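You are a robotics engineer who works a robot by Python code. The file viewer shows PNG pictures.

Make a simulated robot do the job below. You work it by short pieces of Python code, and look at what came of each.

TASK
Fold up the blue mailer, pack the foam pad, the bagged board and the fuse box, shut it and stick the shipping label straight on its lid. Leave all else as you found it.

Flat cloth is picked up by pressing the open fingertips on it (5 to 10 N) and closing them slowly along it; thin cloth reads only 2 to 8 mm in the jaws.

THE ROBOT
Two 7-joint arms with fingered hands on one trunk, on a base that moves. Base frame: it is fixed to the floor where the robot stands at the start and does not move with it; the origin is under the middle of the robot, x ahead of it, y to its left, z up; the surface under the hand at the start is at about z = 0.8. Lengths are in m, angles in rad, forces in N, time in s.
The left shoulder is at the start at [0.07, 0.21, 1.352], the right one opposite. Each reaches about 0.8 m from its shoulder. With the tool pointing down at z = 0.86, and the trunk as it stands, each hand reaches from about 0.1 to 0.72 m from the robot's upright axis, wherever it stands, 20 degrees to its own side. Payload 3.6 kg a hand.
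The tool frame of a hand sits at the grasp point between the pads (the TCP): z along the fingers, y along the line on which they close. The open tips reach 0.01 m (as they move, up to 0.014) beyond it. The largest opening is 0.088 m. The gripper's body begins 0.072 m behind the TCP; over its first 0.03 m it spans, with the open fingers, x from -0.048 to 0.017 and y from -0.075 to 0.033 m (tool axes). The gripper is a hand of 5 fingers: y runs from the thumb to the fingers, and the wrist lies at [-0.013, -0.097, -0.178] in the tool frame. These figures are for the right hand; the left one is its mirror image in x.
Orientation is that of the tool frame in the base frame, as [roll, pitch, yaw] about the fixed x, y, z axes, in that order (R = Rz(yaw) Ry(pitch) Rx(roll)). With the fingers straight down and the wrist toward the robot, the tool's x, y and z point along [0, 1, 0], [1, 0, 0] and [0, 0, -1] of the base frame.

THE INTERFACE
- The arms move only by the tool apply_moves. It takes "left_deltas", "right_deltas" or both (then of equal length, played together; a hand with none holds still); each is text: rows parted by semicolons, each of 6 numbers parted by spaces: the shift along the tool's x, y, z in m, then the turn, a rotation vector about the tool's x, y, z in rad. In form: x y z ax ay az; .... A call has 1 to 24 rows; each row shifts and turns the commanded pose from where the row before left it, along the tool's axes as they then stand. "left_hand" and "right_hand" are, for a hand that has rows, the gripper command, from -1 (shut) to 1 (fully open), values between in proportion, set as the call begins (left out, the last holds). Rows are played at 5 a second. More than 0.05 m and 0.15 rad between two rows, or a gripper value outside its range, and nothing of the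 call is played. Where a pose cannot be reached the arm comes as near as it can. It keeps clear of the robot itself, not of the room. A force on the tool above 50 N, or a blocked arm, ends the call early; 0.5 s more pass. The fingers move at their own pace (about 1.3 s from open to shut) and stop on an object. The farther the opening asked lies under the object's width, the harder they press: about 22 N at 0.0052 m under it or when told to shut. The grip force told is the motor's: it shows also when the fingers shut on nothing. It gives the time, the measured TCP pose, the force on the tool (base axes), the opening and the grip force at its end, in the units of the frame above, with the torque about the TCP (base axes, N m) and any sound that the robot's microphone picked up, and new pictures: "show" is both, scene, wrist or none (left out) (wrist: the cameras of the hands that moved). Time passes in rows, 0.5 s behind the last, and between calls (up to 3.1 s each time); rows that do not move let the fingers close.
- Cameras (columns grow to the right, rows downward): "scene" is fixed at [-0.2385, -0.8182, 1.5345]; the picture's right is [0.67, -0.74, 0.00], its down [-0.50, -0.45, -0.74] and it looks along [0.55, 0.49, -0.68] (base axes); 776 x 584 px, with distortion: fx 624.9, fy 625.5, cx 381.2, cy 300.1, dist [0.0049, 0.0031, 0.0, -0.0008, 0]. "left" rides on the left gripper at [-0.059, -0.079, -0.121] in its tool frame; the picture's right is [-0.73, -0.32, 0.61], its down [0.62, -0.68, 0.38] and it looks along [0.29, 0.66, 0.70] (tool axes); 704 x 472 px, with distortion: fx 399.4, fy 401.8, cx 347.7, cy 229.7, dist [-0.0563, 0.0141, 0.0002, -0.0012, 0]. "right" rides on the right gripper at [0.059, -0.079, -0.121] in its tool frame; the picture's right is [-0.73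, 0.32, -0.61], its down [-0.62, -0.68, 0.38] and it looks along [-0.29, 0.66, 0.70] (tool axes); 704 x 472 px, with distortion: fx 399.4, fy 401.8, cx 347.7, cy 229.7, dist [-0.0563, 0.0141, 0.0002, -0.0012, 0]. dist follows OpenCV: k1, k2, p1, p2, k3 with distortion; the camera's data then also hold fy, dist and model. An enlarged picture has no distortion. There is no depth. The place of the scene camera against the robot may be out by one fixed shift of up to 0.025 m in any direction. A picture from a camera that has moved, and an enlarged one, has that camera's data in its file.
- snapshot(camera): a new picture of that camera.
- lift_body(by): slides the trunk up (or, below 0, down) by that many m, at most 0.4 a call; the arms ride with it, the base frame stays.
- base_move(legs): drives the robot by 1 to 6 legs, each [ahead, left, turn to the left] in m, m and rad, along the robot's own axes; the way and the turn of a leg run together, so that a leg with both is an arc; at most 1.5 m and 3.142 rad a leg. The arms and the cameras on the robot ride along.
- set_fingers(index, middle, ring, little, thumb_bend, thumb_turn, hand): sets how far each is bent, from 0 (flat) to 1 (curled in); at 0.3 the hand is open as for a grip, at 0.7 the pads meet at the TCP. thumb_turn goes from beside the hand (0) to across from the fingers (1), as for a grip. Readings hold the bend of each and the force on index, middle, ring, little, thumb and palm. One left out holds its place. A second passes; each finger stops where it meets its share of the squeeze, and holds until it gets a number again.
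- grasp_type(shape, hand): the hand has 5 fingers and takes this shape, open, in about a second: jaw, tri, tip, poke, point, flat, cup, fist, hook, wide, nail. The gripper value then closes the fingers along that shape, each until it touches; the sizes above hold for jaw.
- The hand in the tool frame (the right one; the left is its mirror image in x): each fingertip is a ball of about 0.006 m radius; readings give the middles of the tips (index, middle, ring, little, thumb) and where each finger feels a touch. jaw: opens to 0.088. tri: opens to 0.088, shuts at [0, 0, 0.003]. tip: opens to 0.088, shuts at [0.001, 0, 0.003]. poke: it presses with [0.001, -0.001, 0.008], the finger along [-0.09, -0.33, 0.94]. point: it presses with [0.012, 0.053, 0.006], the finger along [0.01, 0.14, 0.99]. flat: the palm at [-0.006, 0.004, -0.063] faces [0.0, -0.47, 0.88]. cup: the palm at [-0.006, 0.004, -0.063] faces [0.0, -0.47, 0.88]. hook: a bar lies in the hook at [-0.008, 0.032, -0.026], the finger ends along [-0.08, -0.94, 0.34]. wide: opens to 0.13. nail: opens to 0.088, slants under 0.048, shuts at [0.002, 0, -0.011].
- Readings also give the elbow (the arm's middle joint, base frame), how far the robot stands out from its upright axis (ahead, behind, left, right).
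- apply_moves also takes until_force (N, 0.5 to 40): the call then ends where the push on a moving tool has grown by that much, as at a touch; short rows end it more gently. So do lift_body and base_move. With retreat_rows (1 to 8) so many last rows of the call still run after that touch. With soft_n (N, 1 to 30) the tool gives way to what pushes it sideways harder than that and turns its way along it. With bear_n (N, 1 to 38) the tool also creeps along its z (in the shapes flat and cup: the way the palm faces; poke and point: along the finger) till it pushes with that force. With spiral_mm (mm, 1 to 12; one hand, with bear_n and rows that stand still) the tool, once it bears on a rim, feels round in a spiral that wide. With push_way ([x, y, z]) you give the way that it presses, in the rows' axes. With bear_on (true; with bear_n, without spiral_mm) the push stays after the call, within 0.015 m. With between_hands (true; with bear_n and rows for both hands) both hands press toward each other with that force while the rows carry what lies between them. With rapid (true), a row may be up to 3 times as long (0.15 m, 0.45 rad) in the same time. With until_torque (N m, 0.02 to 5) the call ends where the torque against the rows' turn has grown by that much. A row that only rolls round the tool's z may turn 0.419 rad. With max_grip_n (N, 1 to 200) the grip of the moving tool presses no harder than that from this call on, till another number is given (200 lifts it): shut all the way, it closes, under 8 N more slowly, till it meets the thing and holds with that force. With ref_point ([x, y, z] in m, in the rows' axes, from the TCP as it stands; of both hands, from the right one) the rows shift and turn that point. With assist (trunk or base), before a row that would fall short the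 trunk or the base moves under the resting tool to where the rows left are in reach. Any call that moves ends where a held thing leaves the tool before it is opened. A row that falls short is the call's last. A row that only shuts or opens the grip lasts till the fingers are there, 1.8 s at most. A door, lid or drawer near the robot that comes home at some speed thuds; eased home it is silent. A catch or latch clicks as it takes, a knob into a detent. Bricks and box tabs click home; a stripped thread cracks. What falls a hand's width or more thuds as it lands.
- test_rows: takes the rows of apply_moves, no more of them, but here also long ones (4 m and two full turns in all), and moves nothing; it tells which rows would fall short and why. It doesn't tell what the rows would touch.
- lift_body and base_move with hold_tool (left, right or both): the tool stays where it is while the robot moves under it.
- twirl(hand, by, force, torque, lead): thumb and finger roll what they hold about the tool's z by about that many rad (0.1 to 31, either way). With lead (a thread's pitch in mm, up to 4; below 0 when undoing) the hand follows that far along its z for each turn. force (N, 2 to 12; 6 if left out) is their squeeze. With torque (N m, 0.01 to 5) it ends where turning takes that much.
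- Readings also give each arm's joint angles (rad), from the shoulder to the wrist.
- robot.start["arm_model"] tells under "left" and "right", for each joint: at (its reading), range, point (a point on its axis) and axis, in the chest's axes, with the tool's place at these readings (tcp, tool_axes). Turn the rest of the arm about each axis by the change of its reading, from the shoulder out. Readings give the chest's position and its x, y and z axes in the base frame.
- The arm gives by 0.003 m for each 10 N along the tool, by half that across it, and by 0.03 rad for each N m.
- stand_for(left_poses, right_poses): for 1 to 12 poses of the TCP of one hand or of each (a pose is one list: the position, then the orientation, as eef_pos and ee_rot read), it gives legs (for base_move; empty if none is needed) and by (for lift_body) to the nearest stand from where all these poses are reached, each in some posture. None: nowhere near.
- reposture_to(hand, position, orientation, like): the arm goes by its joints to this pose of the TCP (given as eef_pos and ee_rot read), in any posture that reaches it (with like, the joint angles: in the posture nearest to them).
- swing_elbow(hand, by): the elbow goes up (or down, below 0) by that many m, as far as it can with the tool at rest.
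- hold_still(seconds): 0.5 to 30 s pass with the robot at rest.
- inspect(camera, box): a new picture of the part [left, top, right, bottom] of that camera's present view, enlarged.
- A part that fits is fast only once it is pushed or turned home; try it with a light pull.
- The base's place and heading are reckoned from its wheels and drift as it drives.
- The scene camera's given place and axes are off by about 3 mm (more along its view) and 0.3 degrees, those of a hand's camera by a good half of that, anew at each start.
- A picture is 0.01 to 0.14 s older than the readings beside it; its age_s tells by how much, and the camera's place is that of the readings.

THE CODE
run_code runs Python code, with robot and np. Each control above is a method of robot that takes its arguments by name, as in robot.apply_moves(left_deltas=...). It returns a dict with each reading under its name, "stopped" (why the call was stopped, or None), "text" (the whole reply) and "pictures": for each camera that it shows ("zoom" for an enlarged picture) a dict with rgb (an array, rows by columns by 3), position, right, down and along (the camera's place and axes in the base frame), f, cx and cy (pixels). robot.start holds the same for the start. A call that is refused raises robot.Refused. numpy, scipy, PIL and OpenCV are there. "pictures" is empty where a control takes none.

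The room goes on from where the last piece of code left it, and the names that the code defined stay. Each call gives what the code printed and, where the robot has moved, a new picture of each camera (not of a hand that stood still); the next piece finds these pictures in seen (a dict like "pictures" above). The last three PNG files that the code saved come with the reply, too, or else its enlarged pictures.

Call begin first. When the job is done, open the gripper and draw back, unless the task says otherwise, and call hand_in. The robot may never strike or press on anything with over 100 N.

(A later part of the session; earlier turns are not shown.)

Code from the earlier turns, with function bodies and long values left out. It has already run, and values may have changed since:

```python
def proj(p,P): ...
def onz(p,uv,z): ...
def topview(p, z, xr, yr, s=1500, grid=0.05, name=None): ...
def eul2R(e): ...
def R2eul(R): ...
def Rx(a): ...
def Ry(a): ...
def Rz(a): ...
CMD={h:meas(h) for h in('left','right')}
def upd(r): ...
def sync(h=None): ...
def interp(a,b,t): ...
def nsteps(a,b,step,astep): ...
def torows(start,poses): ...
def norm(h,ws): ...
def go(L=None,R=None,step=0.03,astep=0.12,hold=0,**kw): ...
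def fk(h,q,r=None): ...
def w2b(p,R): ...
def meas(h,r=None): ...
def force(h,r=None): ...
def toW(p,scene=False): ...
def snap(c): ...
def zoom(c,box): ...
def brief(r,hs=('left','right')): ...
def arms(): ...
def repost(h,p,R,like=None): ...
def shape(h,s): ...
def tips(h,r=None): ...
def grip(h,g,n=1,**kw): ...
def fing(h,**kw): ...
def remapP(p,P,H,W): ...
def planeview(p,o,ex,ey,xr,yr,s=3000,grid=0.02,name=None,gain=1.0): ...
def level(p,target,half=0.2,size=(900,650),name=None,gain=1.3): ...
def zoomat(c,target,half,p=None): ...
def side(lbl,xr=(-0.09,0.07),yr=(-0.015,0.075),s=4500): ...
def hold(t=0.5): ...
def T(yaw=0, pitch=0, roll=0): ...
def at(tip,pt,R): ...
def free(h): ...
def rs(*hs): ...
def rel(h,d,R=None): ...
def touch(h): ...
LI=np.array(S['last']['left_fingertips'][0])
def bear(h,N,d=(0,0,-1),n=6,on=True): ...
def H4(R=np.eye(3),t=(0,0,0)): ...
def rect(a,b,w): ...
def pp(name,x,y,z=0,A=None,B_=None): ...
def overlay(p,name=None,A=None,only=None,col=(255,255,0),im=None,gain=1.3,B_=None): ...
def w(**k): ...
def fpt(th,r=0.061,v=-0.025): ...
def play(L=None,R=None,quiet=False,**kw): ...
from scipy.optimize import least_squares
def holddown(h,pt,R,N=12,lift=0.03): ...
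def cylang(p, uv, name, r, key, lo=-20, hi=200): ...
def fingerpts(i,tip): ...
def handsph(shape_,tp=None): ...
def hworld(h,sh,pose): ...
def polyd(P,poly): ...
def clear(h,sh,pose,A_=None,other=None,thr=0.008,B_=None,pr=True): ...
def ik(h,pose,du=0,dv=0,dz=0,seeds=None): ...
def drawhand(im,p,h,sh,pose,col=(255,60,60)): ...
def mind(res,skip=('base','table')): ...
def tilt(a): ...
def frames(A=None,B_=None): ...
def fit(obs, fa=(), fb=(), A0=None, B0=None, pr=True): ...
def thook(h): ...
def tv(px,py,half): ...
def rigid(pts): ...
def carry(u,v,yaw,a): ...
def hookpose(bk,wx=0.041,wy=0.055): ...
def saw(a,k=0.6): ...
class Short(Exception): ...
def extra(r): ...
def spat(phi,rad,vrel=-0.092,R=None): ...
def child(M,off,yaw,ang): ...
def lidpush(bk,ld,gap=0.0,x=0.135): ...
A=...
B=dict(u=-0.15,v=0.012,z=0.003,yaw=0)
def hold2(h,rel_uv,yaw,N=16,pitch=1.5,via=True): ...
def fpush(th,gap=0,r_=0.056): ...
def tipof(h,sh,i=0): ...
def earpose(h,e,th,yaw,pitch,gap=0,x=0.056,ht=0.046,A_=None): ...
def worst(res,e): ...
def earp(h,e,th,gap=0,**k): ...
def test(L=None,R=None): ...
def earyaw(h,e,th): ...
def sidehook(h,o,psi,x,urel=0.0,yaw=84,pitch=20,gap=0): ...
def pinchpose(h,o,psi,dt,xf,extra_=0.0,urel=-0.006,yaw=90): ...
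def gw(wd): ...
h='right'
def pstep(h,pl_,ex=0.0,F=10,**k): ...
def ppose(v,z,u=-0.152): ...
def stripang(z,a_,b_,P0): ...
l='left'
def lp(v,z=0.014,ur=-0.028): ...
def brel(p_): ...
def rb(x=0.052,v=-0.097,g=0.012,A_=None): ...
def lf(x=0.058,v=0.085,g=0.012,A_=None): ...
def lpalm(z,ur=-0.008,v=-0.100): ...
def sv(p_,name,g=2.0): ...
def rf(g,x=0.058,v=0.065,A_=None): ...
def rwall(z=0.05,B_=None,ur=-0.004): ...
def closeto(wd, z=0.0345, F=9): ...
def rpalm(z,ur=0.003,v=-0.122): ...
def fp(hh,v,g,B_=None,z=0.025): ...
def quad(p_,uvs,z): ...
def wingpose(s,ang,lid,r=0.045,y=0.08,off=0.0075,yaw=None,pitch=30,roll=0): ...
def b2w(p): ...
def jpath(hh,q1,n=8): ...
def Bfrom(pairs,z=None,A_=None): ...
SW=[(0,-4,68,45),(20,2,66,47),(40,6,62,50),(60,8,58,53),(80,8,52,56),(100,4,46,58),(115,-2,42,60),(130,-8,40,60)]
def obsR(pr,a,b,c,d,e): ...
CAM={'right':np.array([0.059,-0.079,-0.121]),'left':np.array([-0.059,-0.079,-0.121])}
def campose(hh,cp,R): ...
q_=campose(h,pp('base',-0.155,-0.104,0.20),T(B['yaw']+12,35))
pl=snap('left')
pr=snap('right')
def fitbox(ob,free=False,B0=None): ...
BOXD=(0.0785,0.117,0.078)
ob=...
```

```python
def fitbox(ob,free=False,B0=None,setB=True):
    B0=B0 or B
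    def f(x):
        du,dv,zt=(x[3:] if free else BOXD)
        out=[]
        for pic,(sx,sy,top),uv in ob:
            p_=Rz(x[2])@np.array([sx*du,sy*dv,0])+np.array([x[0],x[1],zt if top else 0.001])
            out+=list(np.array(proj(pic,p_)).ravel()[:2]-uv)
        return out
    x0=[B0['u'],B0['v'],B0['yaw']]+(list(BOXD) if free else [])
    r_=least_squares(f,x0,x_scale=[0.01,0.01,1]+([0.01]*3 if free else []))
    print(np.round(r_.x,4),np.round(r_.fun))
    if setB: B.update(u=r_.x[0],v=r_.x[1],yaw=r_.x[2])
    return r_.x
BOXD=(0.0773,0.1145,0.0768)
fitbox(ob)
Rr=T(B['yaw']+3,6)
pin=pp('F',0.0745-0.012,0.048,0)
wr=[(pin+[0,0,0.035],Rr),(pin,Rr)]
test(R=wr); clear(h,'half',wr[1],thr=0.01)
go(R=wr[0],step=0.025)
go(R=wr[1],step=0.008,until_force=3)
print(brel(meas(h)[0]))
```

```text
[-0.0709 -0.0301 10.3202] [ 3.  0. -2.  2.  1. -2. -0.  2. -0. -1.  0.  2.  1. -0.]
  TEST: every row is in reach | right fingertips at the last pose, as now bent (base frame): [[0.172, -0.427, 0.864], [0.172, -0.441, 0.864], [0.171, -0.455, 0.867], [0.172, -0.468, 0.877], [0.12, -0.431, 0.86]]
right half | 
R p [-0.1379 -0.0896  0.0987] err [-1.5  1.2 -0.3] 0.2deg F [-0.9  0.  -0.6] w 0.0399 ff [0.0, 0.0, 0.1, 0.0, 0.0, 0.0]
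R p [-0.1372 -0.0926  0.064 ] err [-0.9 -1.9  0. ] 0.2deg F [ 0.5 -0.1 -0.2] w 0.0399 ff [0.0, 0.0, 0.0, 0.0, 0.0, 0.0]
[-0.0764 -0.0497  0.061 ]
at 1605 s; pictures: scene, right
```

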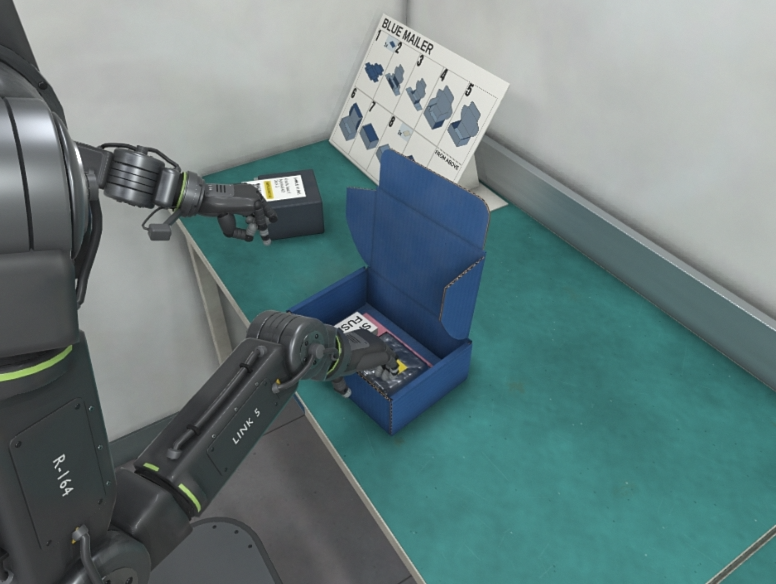

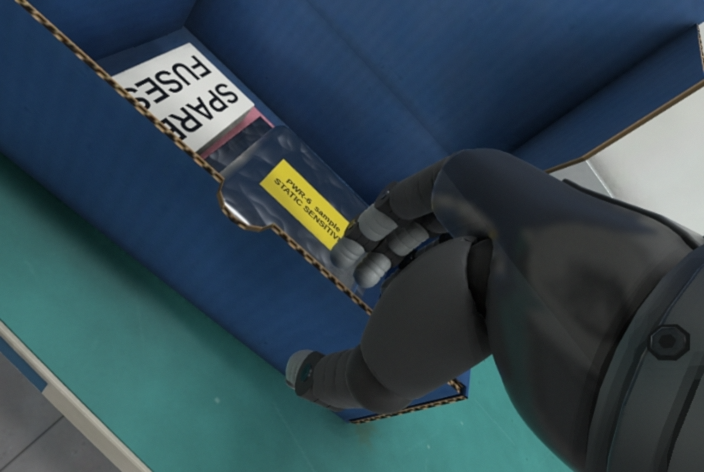

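```python
grip(h,-1,3)
go(R=(CMD[h][0]+[-0.004,0,0],T(4,6)),step=0.005,astep=0.04,hold=1)
bear(h,10)
pl=snap('left'); pr=snap('right'); sv(pl,'l.png',1.5)
```

```text
R p [-0.1372 -0.0923  0.064 ] err [-0.9 -1.5  0. ] 0.2deg F [-0.6  1.7  1.5] w 0.0 ff [10.9, 5.2, 3.7, 1.3, 20.7, 0.1]
R p [-0.141  -0.0914  0.0639] err [-0.7 -0.6 -0.1] 0.6deg F [-0.4  0.1  0.4] w 0.0 ff [9.8, 5.0, 4.7, 2.5, 21.9, 0.0]
R p [-0.1409 -0.0912  0.0631] err [-0.5 -0.4 -0.9] 0.5deg F [-0.8  0.6  9.2] w 0.0 ff [10.8, 5.0, 5.2, 2.4, 23.6, 0.0]
at 1611 s; pictures: scene, right, l.png
```

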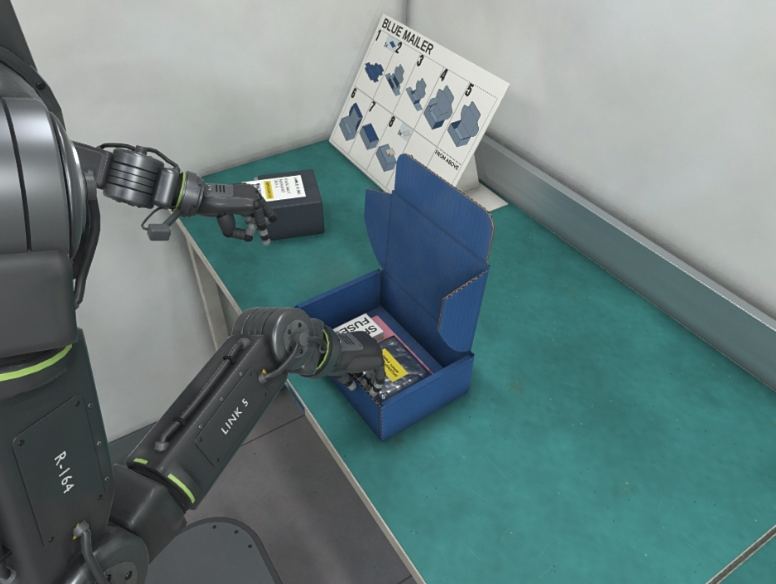

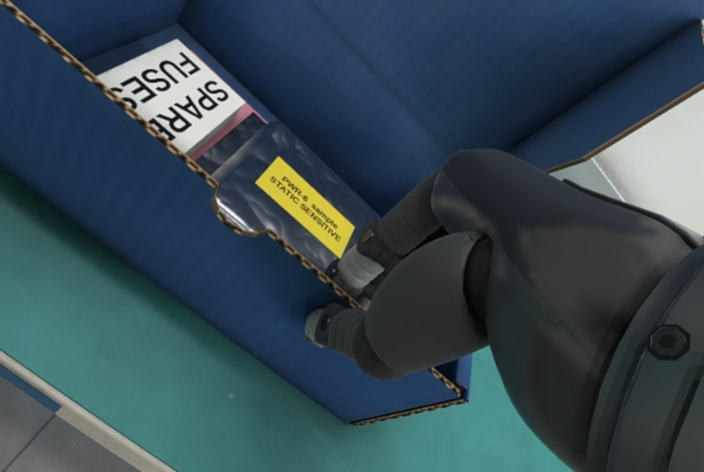

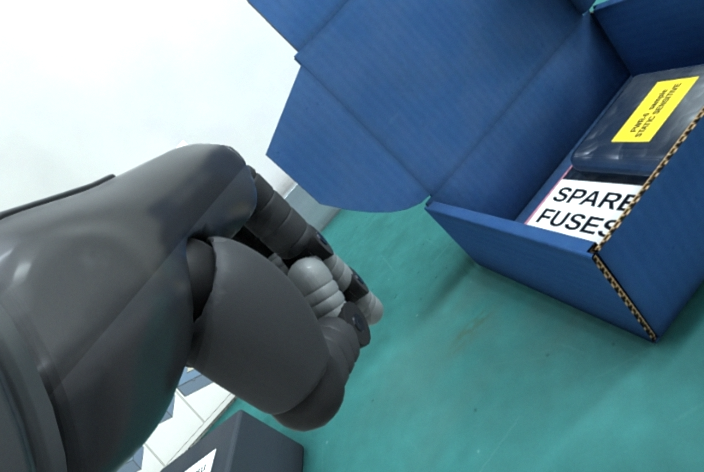

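```python
ob=[(pr,(-1,-1,1),(469,401)),(pr,(-1,-1,0),(351,423)),(pl,(-1,1,1),(593,251)),(pl,(-1,1,0),(655,340)),(pl,(1,1,1),(426,207)),(pl,(1,1,0),(474,262))]
fitbox(ob)
A2,_=fit([(pl,'lid',(0.151,0.104),(296,57)),(pl,'wL',(0.067,-0.121),(267,153)),(pl,'wL',(0.067,-0.068),(323,204))],('lid','wL'),())
A.update(A2)
L0=[(np.array([0.02,0.21,0.165]),T(-55,43)),wingpose(1,-18,-7,r=0.10,yaw=62,pitch=45)[0],wingpose(1,-24,-7,r=0.075,yaw=65,pitch=45)[0],wingpose(1,-30,-7,r=0.048,yaw=68,pitch=45)[0]]
for q_ in L0: print(np.round(q_[0],3),ik(l,q_),end=' '); clear(l,'poke',q_,thr=0.015)
L1=[]
for ang,lid,yw,pt_ in SW:
    q_,A_=wingpose(1,ang,lid,r=0.046,yaw=yw,pitch=pt_); L1.append(q_)
    print(ang,np.round(q_[0],3),ik(l,q_),end=' '); clear(l,'poke',q_,A_,thr=0.005,other=(h,'shut',meas(h)))
test(L=L0+L1)
```

```text
[-0.0692 -0.0384  2.405 ] [ 1. -3. -1.  2. -1.  2. -0. -1.  1. -0.  6.  1.]
{'lid': np.float64(-6.4), 'wL': np.float64(7.3)} {} res [ 0. -1. -0. -1. -1. -2.]
[0.02  0.21  0.165] (np.float64(0.0), array([ 0.47,  0.91, -0.93,  1.32, -0.26,  0.66,  1.09]), array([-0.33,  0.43,  0.36])) left poke | 
[0.048 0.166 0.155] (np.float64(0.0), array([ 0.63,  0.75, -1.07,  1.12, -0.22,  0.75,  1.05]), array([-0.29,  0.4 ,  0.35])) left poke | 
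[0.048 0.138 0.155] (np.float64(0.0), array([ 0.69,  0.71, -1.16,  1.1 , -0.19,  0.75,  1.03]), array([-0.28,  0.39,  0.36])) left poke | 
[0.043 0.11  0.156] (np.float64(0.0), array([ 0.71,  0.68, -1.2 ,  1.12, -0.2 ,  0.74,  1.04]), array([-0.27,  0.38,  0.35])) left poke | wL/thumb2:9 wL/index1:10 wL/thumb3:11
0 [0.015 0.117 0.159] (np.float64(0.0), array([ 0.33,  0.53, -0.48,  1.27,  2.16, -0.9 , -1.69]), array([-0.33,  0.35,  0.29])) left poke | wL/index2:-7 wL/index3:-6 wL/index1:-5 wL/middle3:-2 wL/middle2:-1 wL/middle1:1 wL/thumb2:1 wL/thumb3:1
20 [-0.009  0.115  0.159] (np.float64(0.0), array([ 0.56,  0.83, -1.15,  1.39, -0.09,  0.63,  0.9 ]), array([-0.31,  0.41,  0.35])) left poke | wL/index1:-7 wL/index2:-6 wL/thumb2:-5 wL/thumb3:-4 wL/index3:-3
40 [-0.029  0.108  0.157] (np.float64(0.0), array([ 0.43,  0.84, -1.07,  1.49,  0.03,  0.57,  0.74]), array([-0.34,  0.42,  0.34])) left poke | wL/thumb2:-2 wL/index3:-2 wL/thumb3:-2 wL/index2:-1 wL/index1:0
60 [-0.044  0.097  0.154] (np.float64(0.0), array([ 0.3 ,  0.81, -0.98,  1.55,  0.13,  0.53,  0.57]), array([-0.36,  0.41,  0.33])) left poke | wL/index3:-2 wL/index2:1 wL/thumb2:4 wL/thumb3:4
80 [-0.051  0.083  0.153] (np.float64(0.0), array([ 0.17,  0.74, -0.87,  1.59,  0.24,  0.48,  0.37]), array([-0.38,  0.39,  0.3 ])) left poke | wL/index3:-2 wL/index2:2
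100 [-0.047  0.067  0.156] (np.float64(0.0), array([ 0.07,  0.64, -0.77,  1.63,  0.31,  0.42,  0.21]), array([-0.4 ,  0.37,  0.28])) left poke | wL/index3:-2 wL/index2:4
115 [-0.036  0.055  0.161] (np.float64(0.0), array([ 0.03,  0.54, -0.7 ,  1.62,  0.3 ,  0.39,  0.14]), array([-0.41,  0.35,  0.27])) left poke | wL/index3:-2
130 [-0.022  0.045  0.164] (np.float64(0.0), array([ 0.05,  0.48, -0.68,  1.6 ,  0.32,  0.35,  0.09]), array([-0.41,  0.33,  0.26])) left poke | wL/index3:-2
  TEST: every row is in reach | left fingertips at the last pose, as now bent (base frame): [[0.293, -0.334, 0.958], [0.278, -0.298, 0.978], [0.284, -0.285, 0.978], [0.29, -0.274, 0.98], [0.27, -0.309, 0.975]]
at 1611 s; pictures: scene
```

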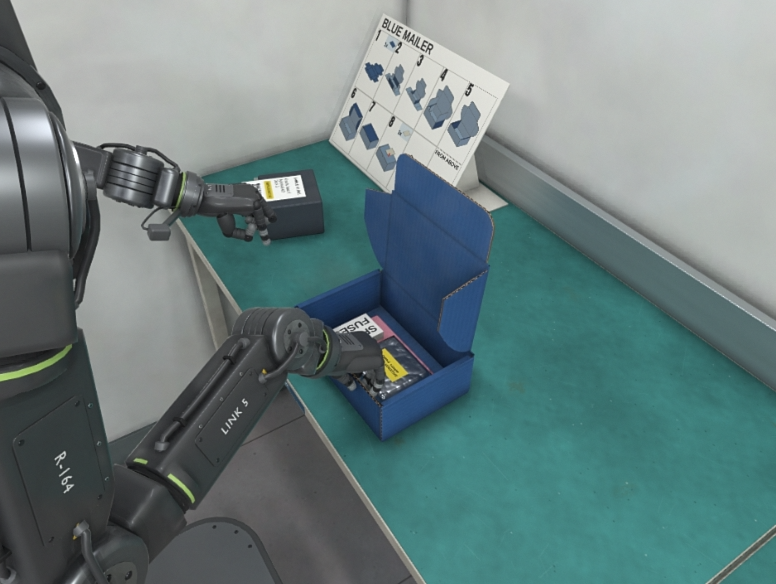

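```python
go(L=[(np.array([-0.07,0.21,0.165]),T(-40,35))]+L0,step=0.025)
arms()
go(L=L1[:4],step=0.008,hold=2)
print(force(h))
pl=snap('left'); overlay(pl,'l.png',A=dict(A,lid=8,wL=60),gain=1.5)
```

```text
L p [0.0434 0.1108 0.1525] err [ 0.7  0.4 -3.1] 0.6deg F [-0.3 -0.7 -0.1] w 0.0 ff [0.0, 0.0, 0.0, 0.0, 0.0, 0.0]
left q [0.599, 0.648, -0.983, 1.133, -0.445, 0.764, 1.173] elbowW [-0.2821  0.3678  0.3311]
right q [-0.286, 0.216, -0.529, 1.986, -0.356, -0.984, 0.597] elbowW [-0.503  -0.271   0.2424]
chestW [-0.5095 -0.0072  0.5391] base [-0.1894, -0.2498, -0.268]
L p [-0.0428  0.0979  0.1502] err [ 0.8  1.  -3.5] 0.5deg F [ 2.1  3.  -0.3] w 0.0 ff [3.3, 0.0, 0.0, 0.1, 0.0, 0.0]
[-3.1209 -0.3466  9.7   ]
at 1618 s; pictures: scene, left, l.png
```

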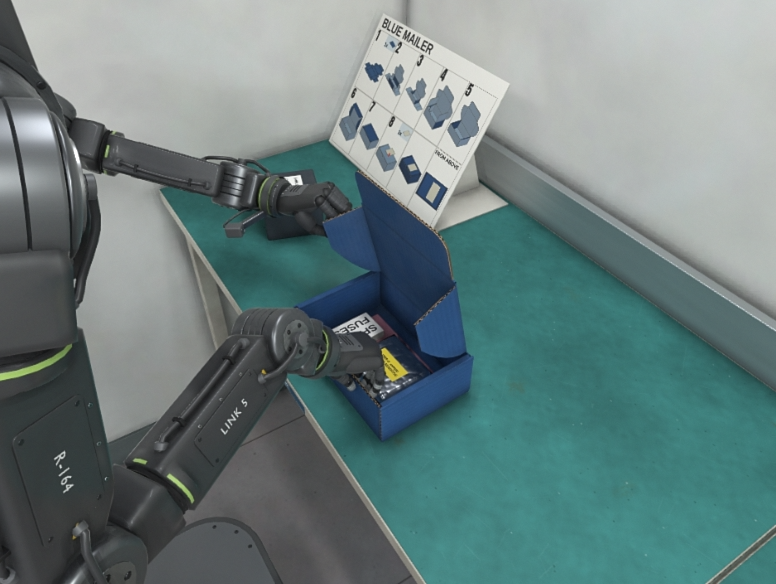

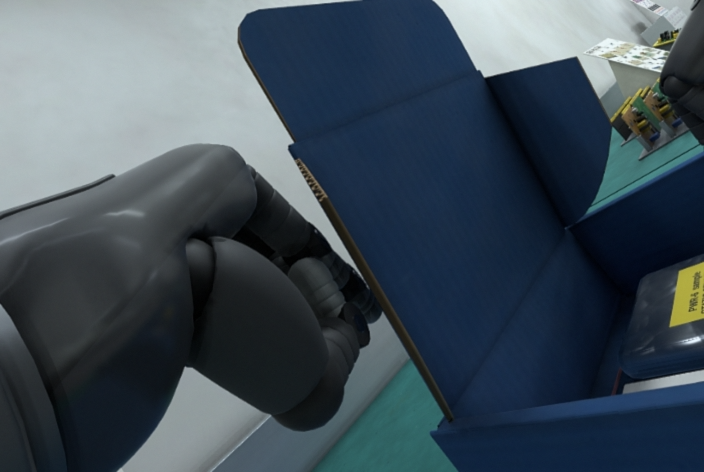

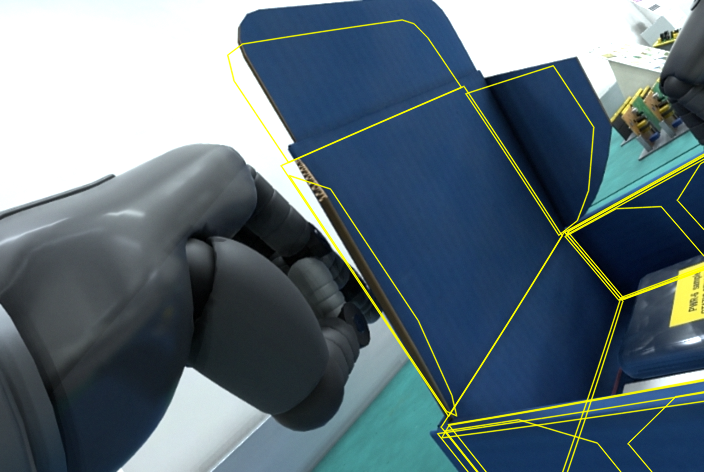

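```python
fw=[wingpose(1,a_,ld_,r=0.046,yaw=yw,pitch=pt_)[0] for a_,ld_,yw,pt_ in ((80,11,52,56),(100,6,46,58),(115,0,42,59),(127,-5,38,59))]
go(L=fw,step=0.008,hold=2)
print(force(h))
pl=snap('left'); overlay(pl,'l.png',A=dict(A,lid=-5,wL=127),gain=1.5)
```

```text
L p [-0.0278  0.0461  0.1572] err [ 0.2 -0.7 -5.5] 0.4deg F [ 0.2  0.8 -1.2] w 0.0 ff [1.6, 0.0, 0.0, 0.0, 0.0, 0.0]
[ 3.282   1.6366 10.2   ]
at 1621 s; pictures: scene, left, l.png
```

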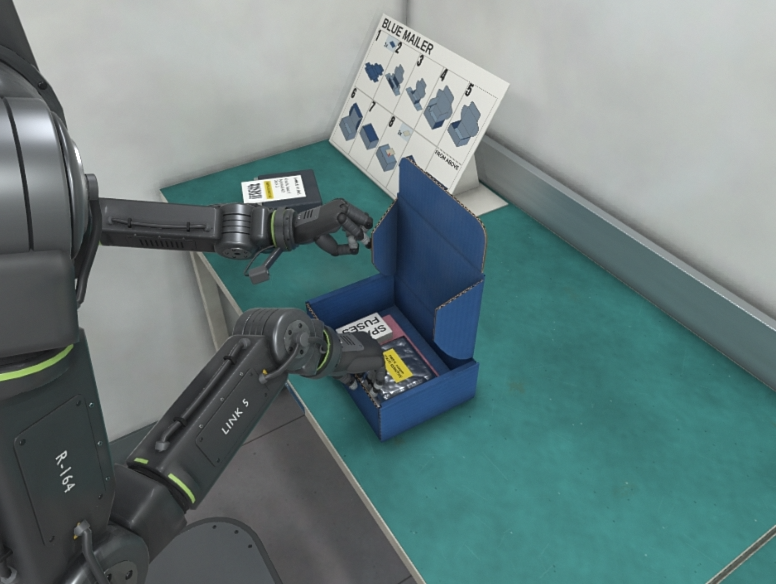

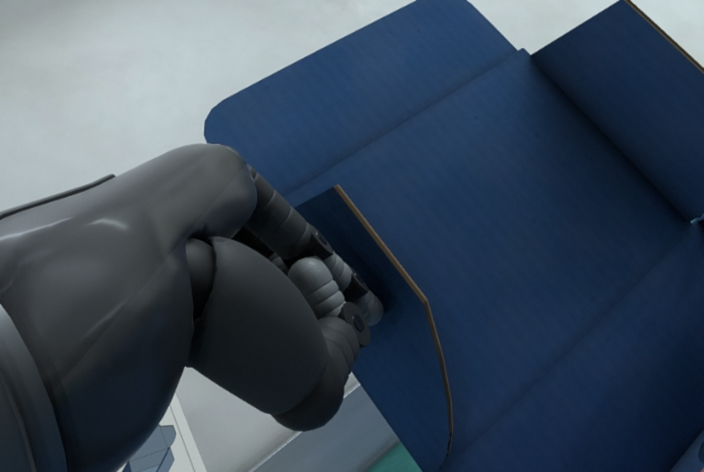

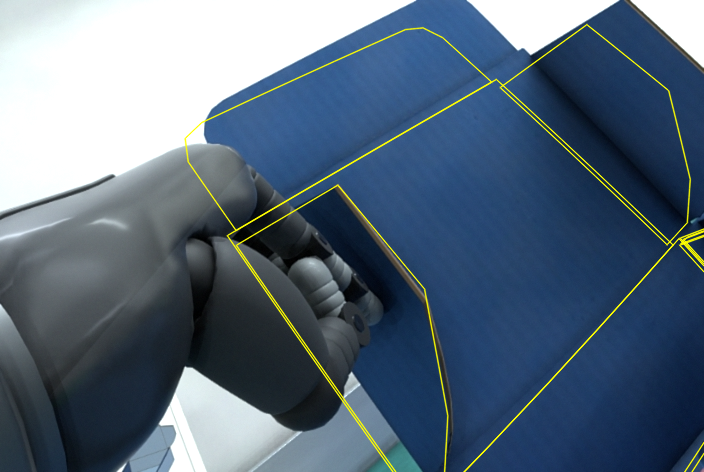

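```python
pr=snap('right'); sv(pr,'r.png',1.5)
obs=[(pl,'lid',(0.151,-0.104),(526,50)),(pl,'lid',(0,-0.104),(690,222)),(pl,'wL',(0.067,-0.121),(339,186)),(pl,'wL',(0.067,-0.068),(427,300)),(pl,'wR',(0.067,0.121),(624,0))]
A2,B2=fit(obs,('lid','wL'),('u','v','yaw'),A0=dict(A,lid=0,wL=115))
overlay(pl,'l.png',A=A2,B_=B2,gain=1.5)
```

```text
{'lid': np.float64(-0.6), 'wL': np.float64(106.8)} {'u': np.float64(-0.0622), 'v': np.float64(-0.0541), 'yaw': np.float64(-2.3179)} res [ 0.  2.  3.  2. -0.  0.  0.  0.  2.  2.]
at 1621 s; pictures: r.png, l.png
```

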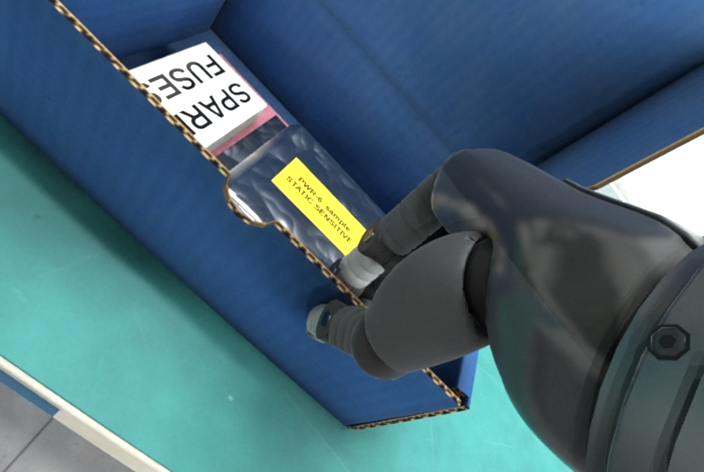

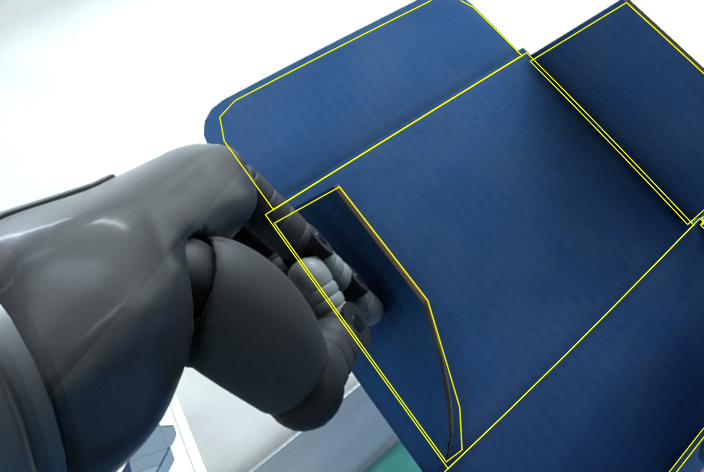

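```python
def cob(pic,sx,sy,top,uv): return (pic,'base',(sx*BOXD[0],sy*BOXD[1],(BOXD[2] if top else 0.001)-0.003),uv)
obs3=obs+[cob(pr,-1,-1,1,(469,408)),cob(pr,-1,-1,0,(348,427))]*2
A2,B2=fit(obs3,('lid','wL'),('u','v','yaw'),A0=dict(A,lid=0,wL=110))
A.update(A2); B.update(B2)
fw=[wingpose(1,a_,ld_,r=0.047,yaw=36,pitch=59)[0] for a_,ld_ in ((118,-3),(133,-7))]
go(L=fw,step=0.006,hold=3)
pl1=snap('left'); overlay(pl1,'l.png',A=dict(A,lid=-7,wL=133),gain=1.5); pr1=snap('right')
```

```text
{'lid': np.float64(0.2), 'wL': np.float64(114.1)} {'u': np.float64(-0.0591), 'v': np.float64(-0.0479), 'yaw': np.float64(-4.392)} res [-1.  1.  1.  5.  4.  7.  0.  2.  0.  4.  1. -1. -1.  6.  1. -1. -1.  6.]
L p [-0.003   0.0274  0.1576] err [ 0.8  0.6 -6. ] 0.4deg F [-0.9  1.4  0.1] w 0.0 ff [1.7, 0.0, 0.0, 0.1, 0.0, 0.0]
at 1624 s; pictures: scene, left, l.png
```

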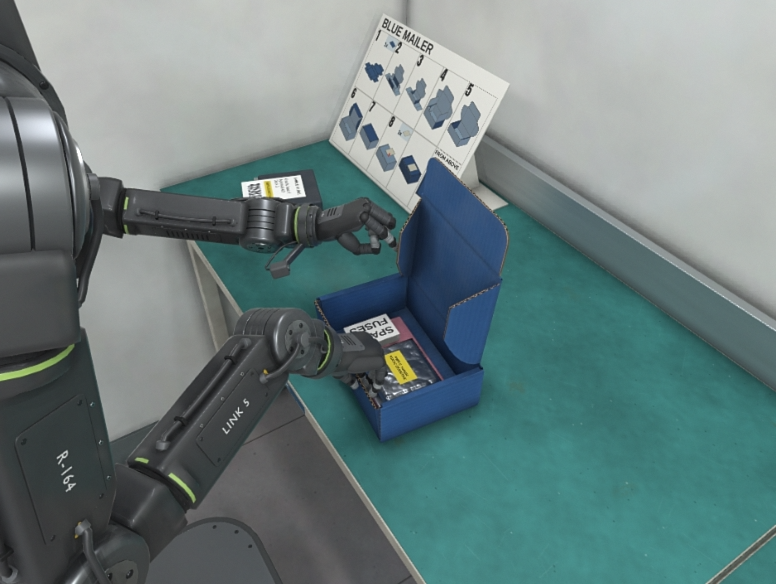

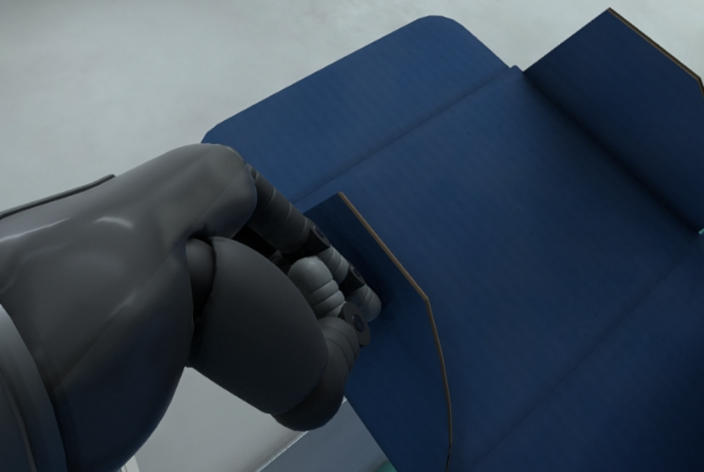

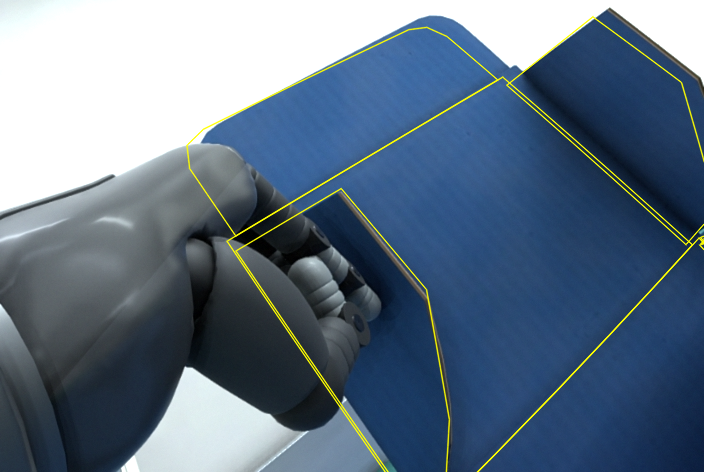

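```python
bear(h,18)
pl=snap('left'); pr=snap('right'); sv(pr,'r.png',1.5); sv(pl,'l.png',1.5)
```

```text
R p [-0.139  -0.0938  0.0616] err [ 1.3 -3.  -2.4] 0.4deg F [ 4.1 -2.  16.6] w 0.0 ff [16.4, 8.5, 2.0, 0.1, 21.5, 0.0]
at 1625 s; pictures: scene, r.png, l.png
```

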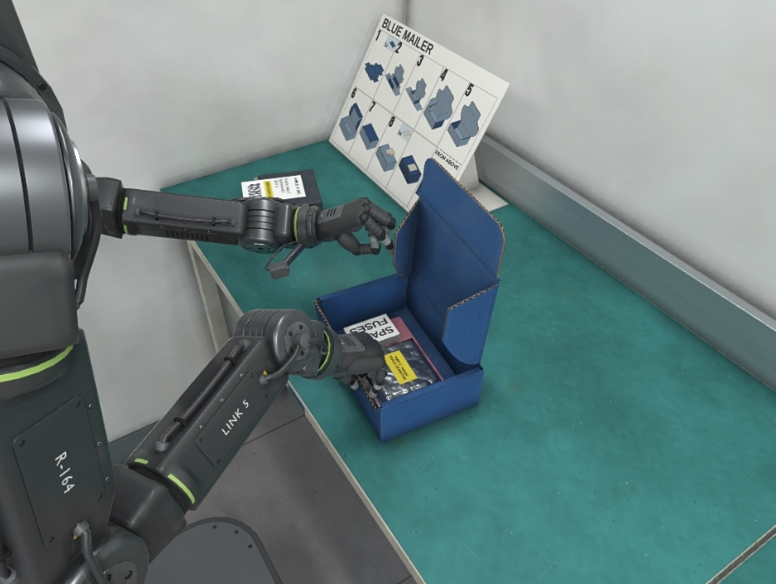

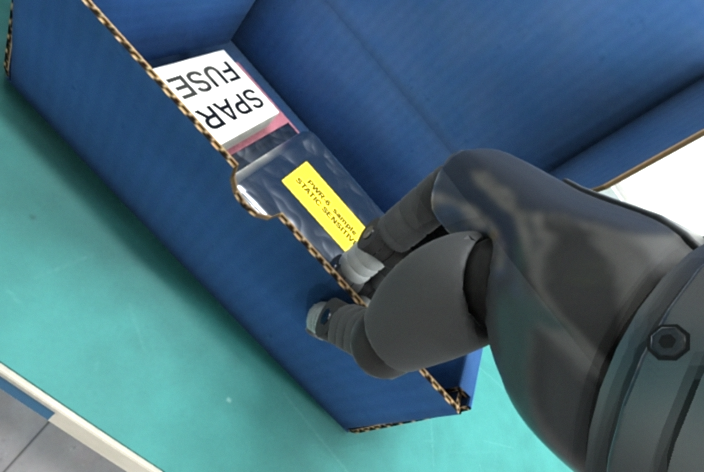

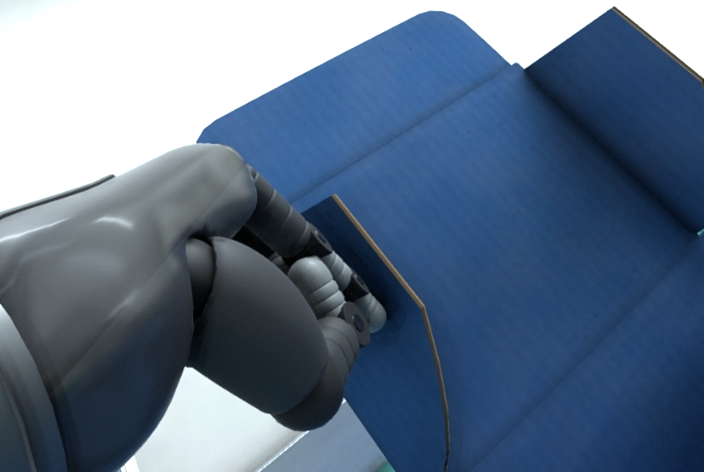

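```python
obs=[(pl,'lid',(0.151,-0.104),(519,65)),(pl,'lid',(0,-0.104),(697,233)),(pl,'wL',(0.067,-0.121),(335,195)),(pl,'wL',(0.067,-0.068),(423,307)),(pl,'wR',(0.067,0.121),(615,8))]
obs3=obs+[cob(pr,-1,1,0,(5,72)),cob(pr,-1,-1,0,(349,431))]*2
A2,B2=fit(obs3,('lid','wL'),('u','v','yaw'),A0=dict(A,lid=0,wL=120))
A.update(A2); B.update(B2)
print(wingpose(1,A['wL'],A['lid'],r=0.047,yaw=36-B['yaw']*0,pitch=59)[0][0], meas(l)[0])
fw=[wingpose(1,a_,ld_,r=0.047,yaw=33,pitch=59)[0] for a_,ld_ in ((133,-7),)]
print(fw[0][0])
go(L=fw,step=0.004,hold=3)
pl1=snap('left'); overlay(pl1,'l.png',A=dict(A,lid=-7,wL=133),gain=1.5); pr1=snap('right')
```

```text
{'lid': np.float64(-2.6), 'wL': np.float64(121.5)} {'u': np.float64(-0.0513), 'v': np.float64(-0.0518), 'yaw': np.float64(-7.8997)} res [-3. -4. -0.  5.  0.  0. -1. -1. -1. -1.  1.  3. -3. -0.  1.  3. -3. -0.]
[-0.0015  0.029   0.1614] [-0.0028  0.025   0.1588]
[0.0083 0.0193 0.1636]
L p [0.0086 0.0193 0.1596] err [ 0.3 -0.  -4. ] 0.6deg F [-2.5  1.1 -0.2] w 0.0 ff [1.9, 0.1, 0.0, 0.0, 0.0, 0.0]
at 1627 s; pictures: scene, left, l.png
```

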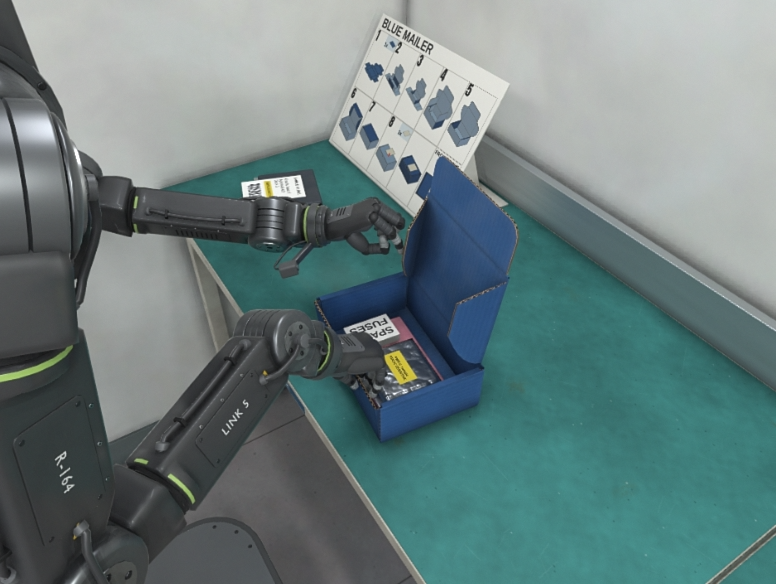

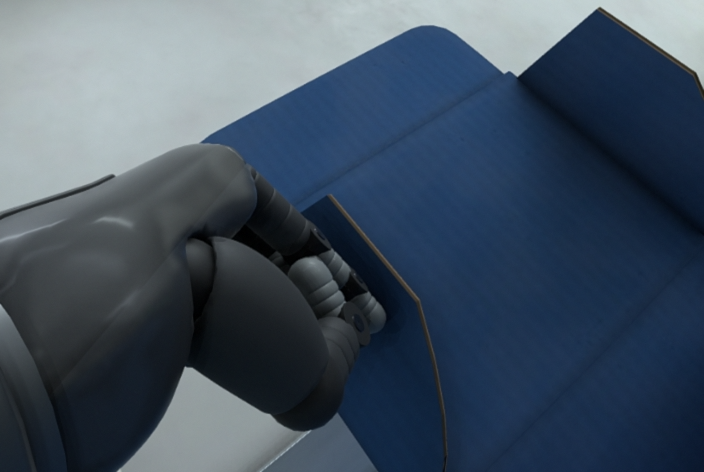

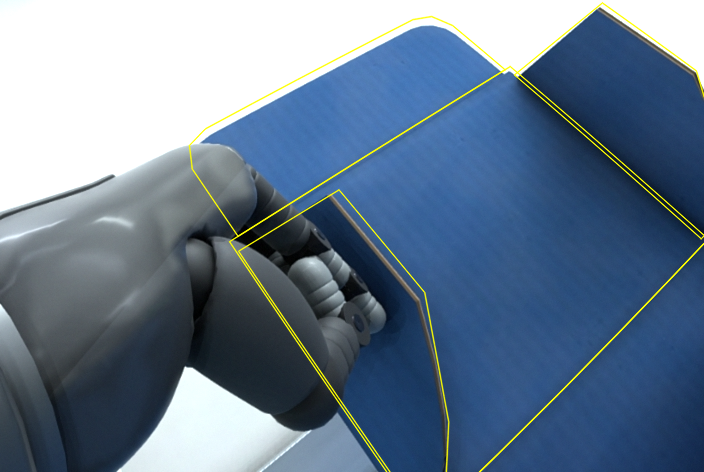

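```python
go(L=wingpose(1,137,-8.5,r=0.047,yaw=33,pitch=59)[0],step=0.003,hold=3)
back=[wingpose(1,a_,-5,r=0.046,yaw=36,pitch=57)[0] for a_ in (115,95,75)]+[wingpose(1,60,-5,r=0.075,yaw=30,pitch=50)[0]]
go(L=back,step=0.012)
q_=campose(l,pp('base',-0.155,0.104,0.21),T(B['yaw']-12,35)); print(q_[0],ik(l,q_)[0]); clear(l,'poke',q_,dict(A,wL=90,lid=-7),thr=0.02,other=(h,'shut',meas(h)))
go(L=q_,step=0.02,hold=2)
pl=snap('left'); overlay(pl,'l.png',A=dict(A,lid=-6,wL=90),gain=1.5)
```

```text
L p [0.0121 0.0155 0.1608] err [ 0.  -0.7 -3.2] 0.6deg F [-0.9  0.5 -0.3] w 0.0 ff [1.6, 0.1, 0.0, 0.0, 0.1, 0.0]
L p [-0.0085  0.0921  0.1607] err [-0.5 -0.4 -4.1] 0.4deg F [-0.1 -0.3 -0.3] w 0.0 ff [0.1, 0.0, 0.0, 0.0, 0.0, 0.1]
[-0.0444  0.0823  0.1592] 0.0
left poke | 
L p [-0.043   0.0813  0.155 ] err [ 1.4 -1.  -4.2] 0.5deg F [-0.3 -0.8 -0.4] w 0.0 ff [0.0, 0.1, 0.1, 0.0, 0.0, 0.0]
at 1633 s; pictures: scene, left, l.png
```

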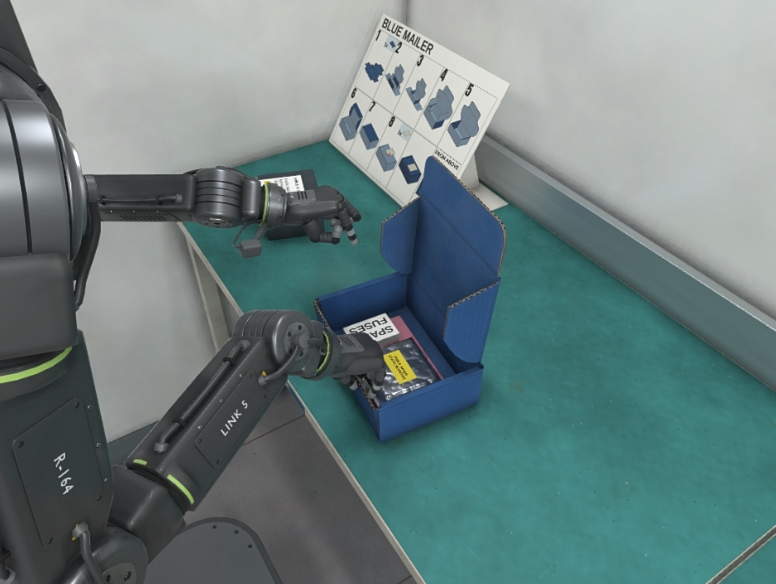

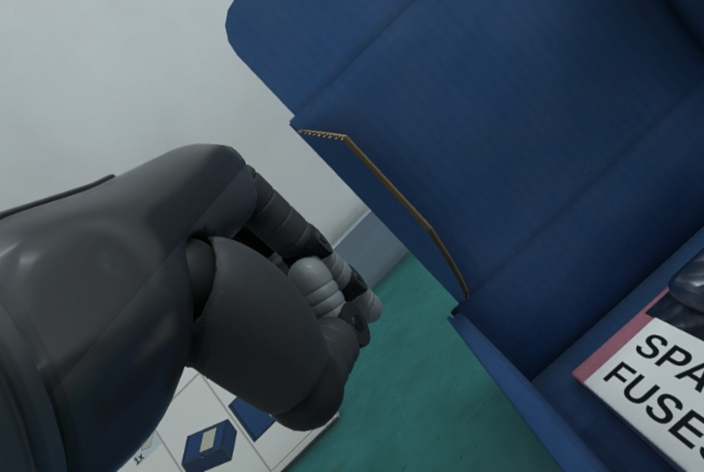

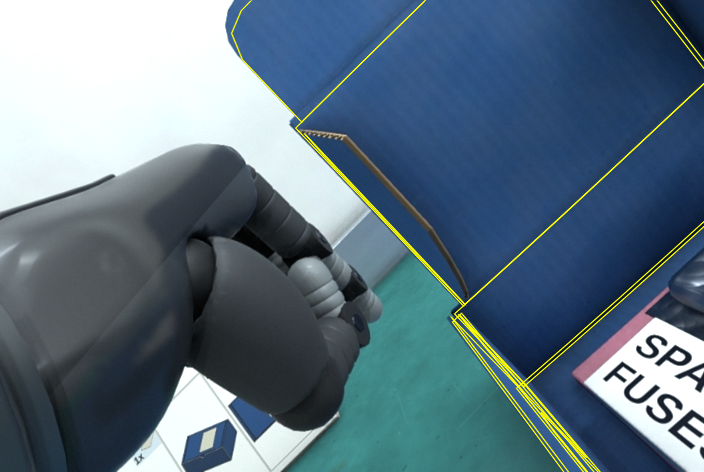

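```python
obs=[(pl,'lid',(0.151,0.104),(296,127)),(pl,'wL',(0.067,-0.121),(346,137)),(pl,'wL',(0.067,-0.068),(431,230))]
A2,_=fit(obs,('lid','wL'),(),A0=dict(A,lid=-5,wL=100))
A.update(A2)
print(brel(pp('wL',0.067,-0.068,0.0015,dict(A,lid=90))), brel(onz(pl,(573,374),0.0145)[0]), brel(onz(pl,(585,383),0.028)[0]))
```

```text
{'lid': np.float64(-4.9), 'wL': np.float64(100.6)} {} res [-1.  0.  2.  3. -2. -2.]
[0.0098 0.0887 0.0092] [0.0437 0.0838 0.0115] [0.0205 0.0842 0.025 ]
at 1633 s; pictures: none, as the robot has not moved
```

```python
def wingin(ang,r=0.058,y=0.09,off=0.0075,yaw=5,pitch=70):
    A_=dict(A,wL=ang); p=pp('wL',r,-y,off,A_); R=T(B['yaw']+yaw,pitch)
    return at(LI,p,R),A_
seq=[wingin(100,r=0.10,off=0.02),wingin(100,r=0.058,off=0.016),wingin(100),wingin(91)]
for q_,A_ in seq: print(np.round(q_[0],3),round(ik(l,q_)[0],3),end=' '); clear(l,'poke',q_,A_,thr=0.008,other=(h,'shut',meas(h)))
test(L=[s_[0] for s_ in seq])
```

```text
[-0.053  0.016  0.177] 0.0 left poke | 
[-0.011  0.022  0.173] 0.0 left poke | wL/middle1:5 wL/middle2:5
[-0.011  0.03   0.174] 0.0 left poke | wL/index2:2 wL/index3:2 wL/middle1:4 wL/middle2:4
[-0.012  0.039  0.174] 0.0 left poke | wL/index3:2 wL/index2:3 wL/middle1:6 wL/middle2:6
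  TEST: every row is in reach | left fingertips at the last pose, as now bent (base frame): [[0.304, -0.343, 0.969], [0.268, -0.32, 0.981], [0.265, -0.306, 0.98], [0.263, -0.293, 0.982], [0.269, -0.334, 0.979]]
at 1633 s; pictures: scene
```

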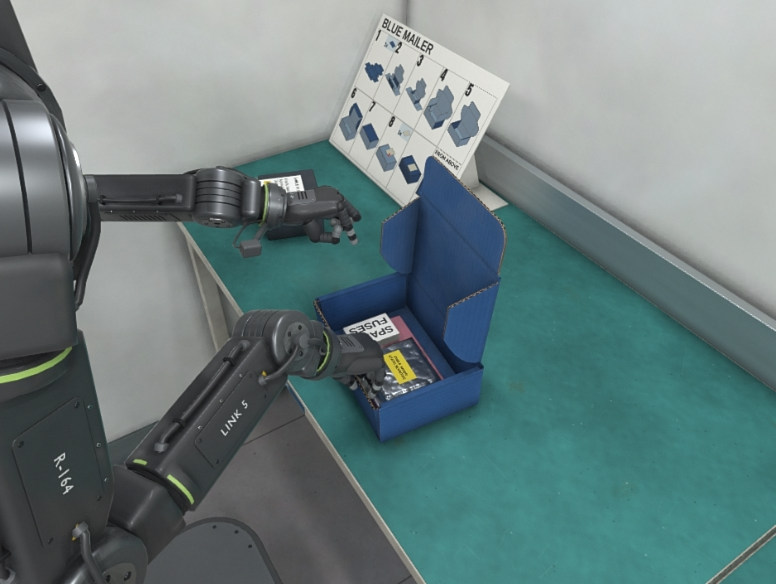

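```python
pR,RR_=meas(h); cr=pR+RR_@CAM['right']; print(cr)
for yw,pt_ in ((5,70),(0,45),(-8,45),(-8,30),(-10,60)):
    print('--',yw,pt_)
    for q_,A_ in [wingin(100,r=0.09,off=0.016,yaw=yw,pitch=pt_,y=0.105),wingin(100,r=0.06,off=0.013,yaw=yw,pitch=pt_,y=0.105),wingin(91,r=0.06,off=0.0055,yaw=yw,pitch=pt_,y=0.105)]:
        cl=q_[0]+q_[1]@CAM['left']; print(np.round(cl,3),round(np.linalg.norm(cl-cr),3),round(ik(l,q_)[0],3),end=' '); clear(l,'poke',q_,A_,thr=0.008,other=(h,'shut',meas(h)))
```

```text
[-0.2362 -0.0409  0.1724]
-- 5 70
[-0.185 -0.031  0.158] 0.054 0.0 left poke | 
[-0.156 -0.027  0.156] 0.084 0.0 left poke | wL/index3:7 wL/index2:8
[-0.156 -0.01   0.156] 0.087 0.0 left poke | wL/index3:0 wL/index2:2
-- 0 45
[-0.189 -0.019  0.221] 0.072 0.0 left poke | 
[-0.159 -0.014  0.219] 0.094 0.0 left poke | wL/middle2:5 wL/middle3:5 wL/index2:7 wL/index3:7
[-0.16   0.002  0.219] 0.099 0.0 left poke | wL/index3:0 wL/index2:0 wL/middle2:6 wL/middle3:7
-- -8 45
[-0.193  0.002  0.221] 0.079 0.0 left poke | 
[-0.163  0.007  0.219] 0.099 0.0 left poke | wL/middle2:4 wL/middle3:4 wL/index2:6 wL/index3:7
[-0.164  0.024  0.219] 0.108 0.0 left poke | wL/index2:0 wL/index3:0 wL/middle2:6 wL/middle3:6
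-- -8 30
[-0.18  -0.001  0.257] 0.109 0.0 left poke | 
[-0.15   0.003  0.255] 0.127 0.0 left poke | wL/middle2:4 wL/middle3:5 wL/index2:7 wL/index3:8
[-0.151  0.02   0.255] 0.133 0.0 left poke | wL/index3:0 wL/index2:0 wL/middle2:5 wL/middle3:5
-- -10 60
[-0.196  0.009  0.183] 0.065 0.0 left poke | 
[-0.167  0.013  0.181] 0.088 0.0 left poke | wL/index2:5 wL/middle2:5 wL/index3:5 wL/middle3:6
[-0.168  0.03   0.181] 0.099 0.0 left poke | wL/index2:-1 wL/index3:0 wL/middle2:8
at 1633 s; pictures: none, as the robot has not moved
```

```python
kw_=dict(yaw=-4,pitch=35,y=0.108)
s0=wingin(100,r=0.095,off=0.016,**kw_)[0]; s1=wingin(100,r=0.06,off=0.014,**kw_)[0]; s2=wingin(91,r=0.06,off=0.0055,**kw_)[0]
sight=q_=campose(l,pp('base',-0.155,0.104,0.21),T(B['yaw']-12,35))
go(L=[(s0[0]+[0,0.04,0],s0[1]),s0],step=0.02)
go(L=s1,step=0.008)
go(L=s2,step=0.003,hold=2)
pl1=snap('left'); sv(pl1,'l1.png',1.5)
go(L=[s1,s0,(s0[0]+[0,0.04,0],s0[1]),sight],step=0.015,hold=2)
pl=snap('left'); overlay(pl,'l.png',A=dict(A,wL=90),gain=1.5)
```

```text
L p [-0.0425  0.0189  0.1915] err [ 2.4 -1.2 -3.7] 0.4deg F [0.4 0.4 0.9] w 0.0 ff [0.1, 0.0, 0.0, 0.0, 0.1, 0.0]
L p [-0.0089  0.0218  0.1885] err [ 1.3 -1.6 -3.8] 0.4deg F [-1.1 -0.3  0.3] w 0.0 ff [0.0, 0.0, 0.0, 0.0, 0.1, 0.0]
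L p [-0.0105  0.0392  0.1887] err [ 0.6 -2.2 -3.9] 0.4deg F [ 0.2 -0.1 -0.2] w 0.0 ff [0.3, 0.0, 0.0, 0.0, 0.0, 0.0]
L p [-0.0425  0.0807  0.156 ] err [ 1.9 -1.6 -3.2] 0.4deg F [-0.9  0.1 -0.4] w 0.0 ff [0.0, 0.1, 0.1, 0.0, 0.0, 0.1]
at 1641 s; pictures: scene, l1.png, l.png
```

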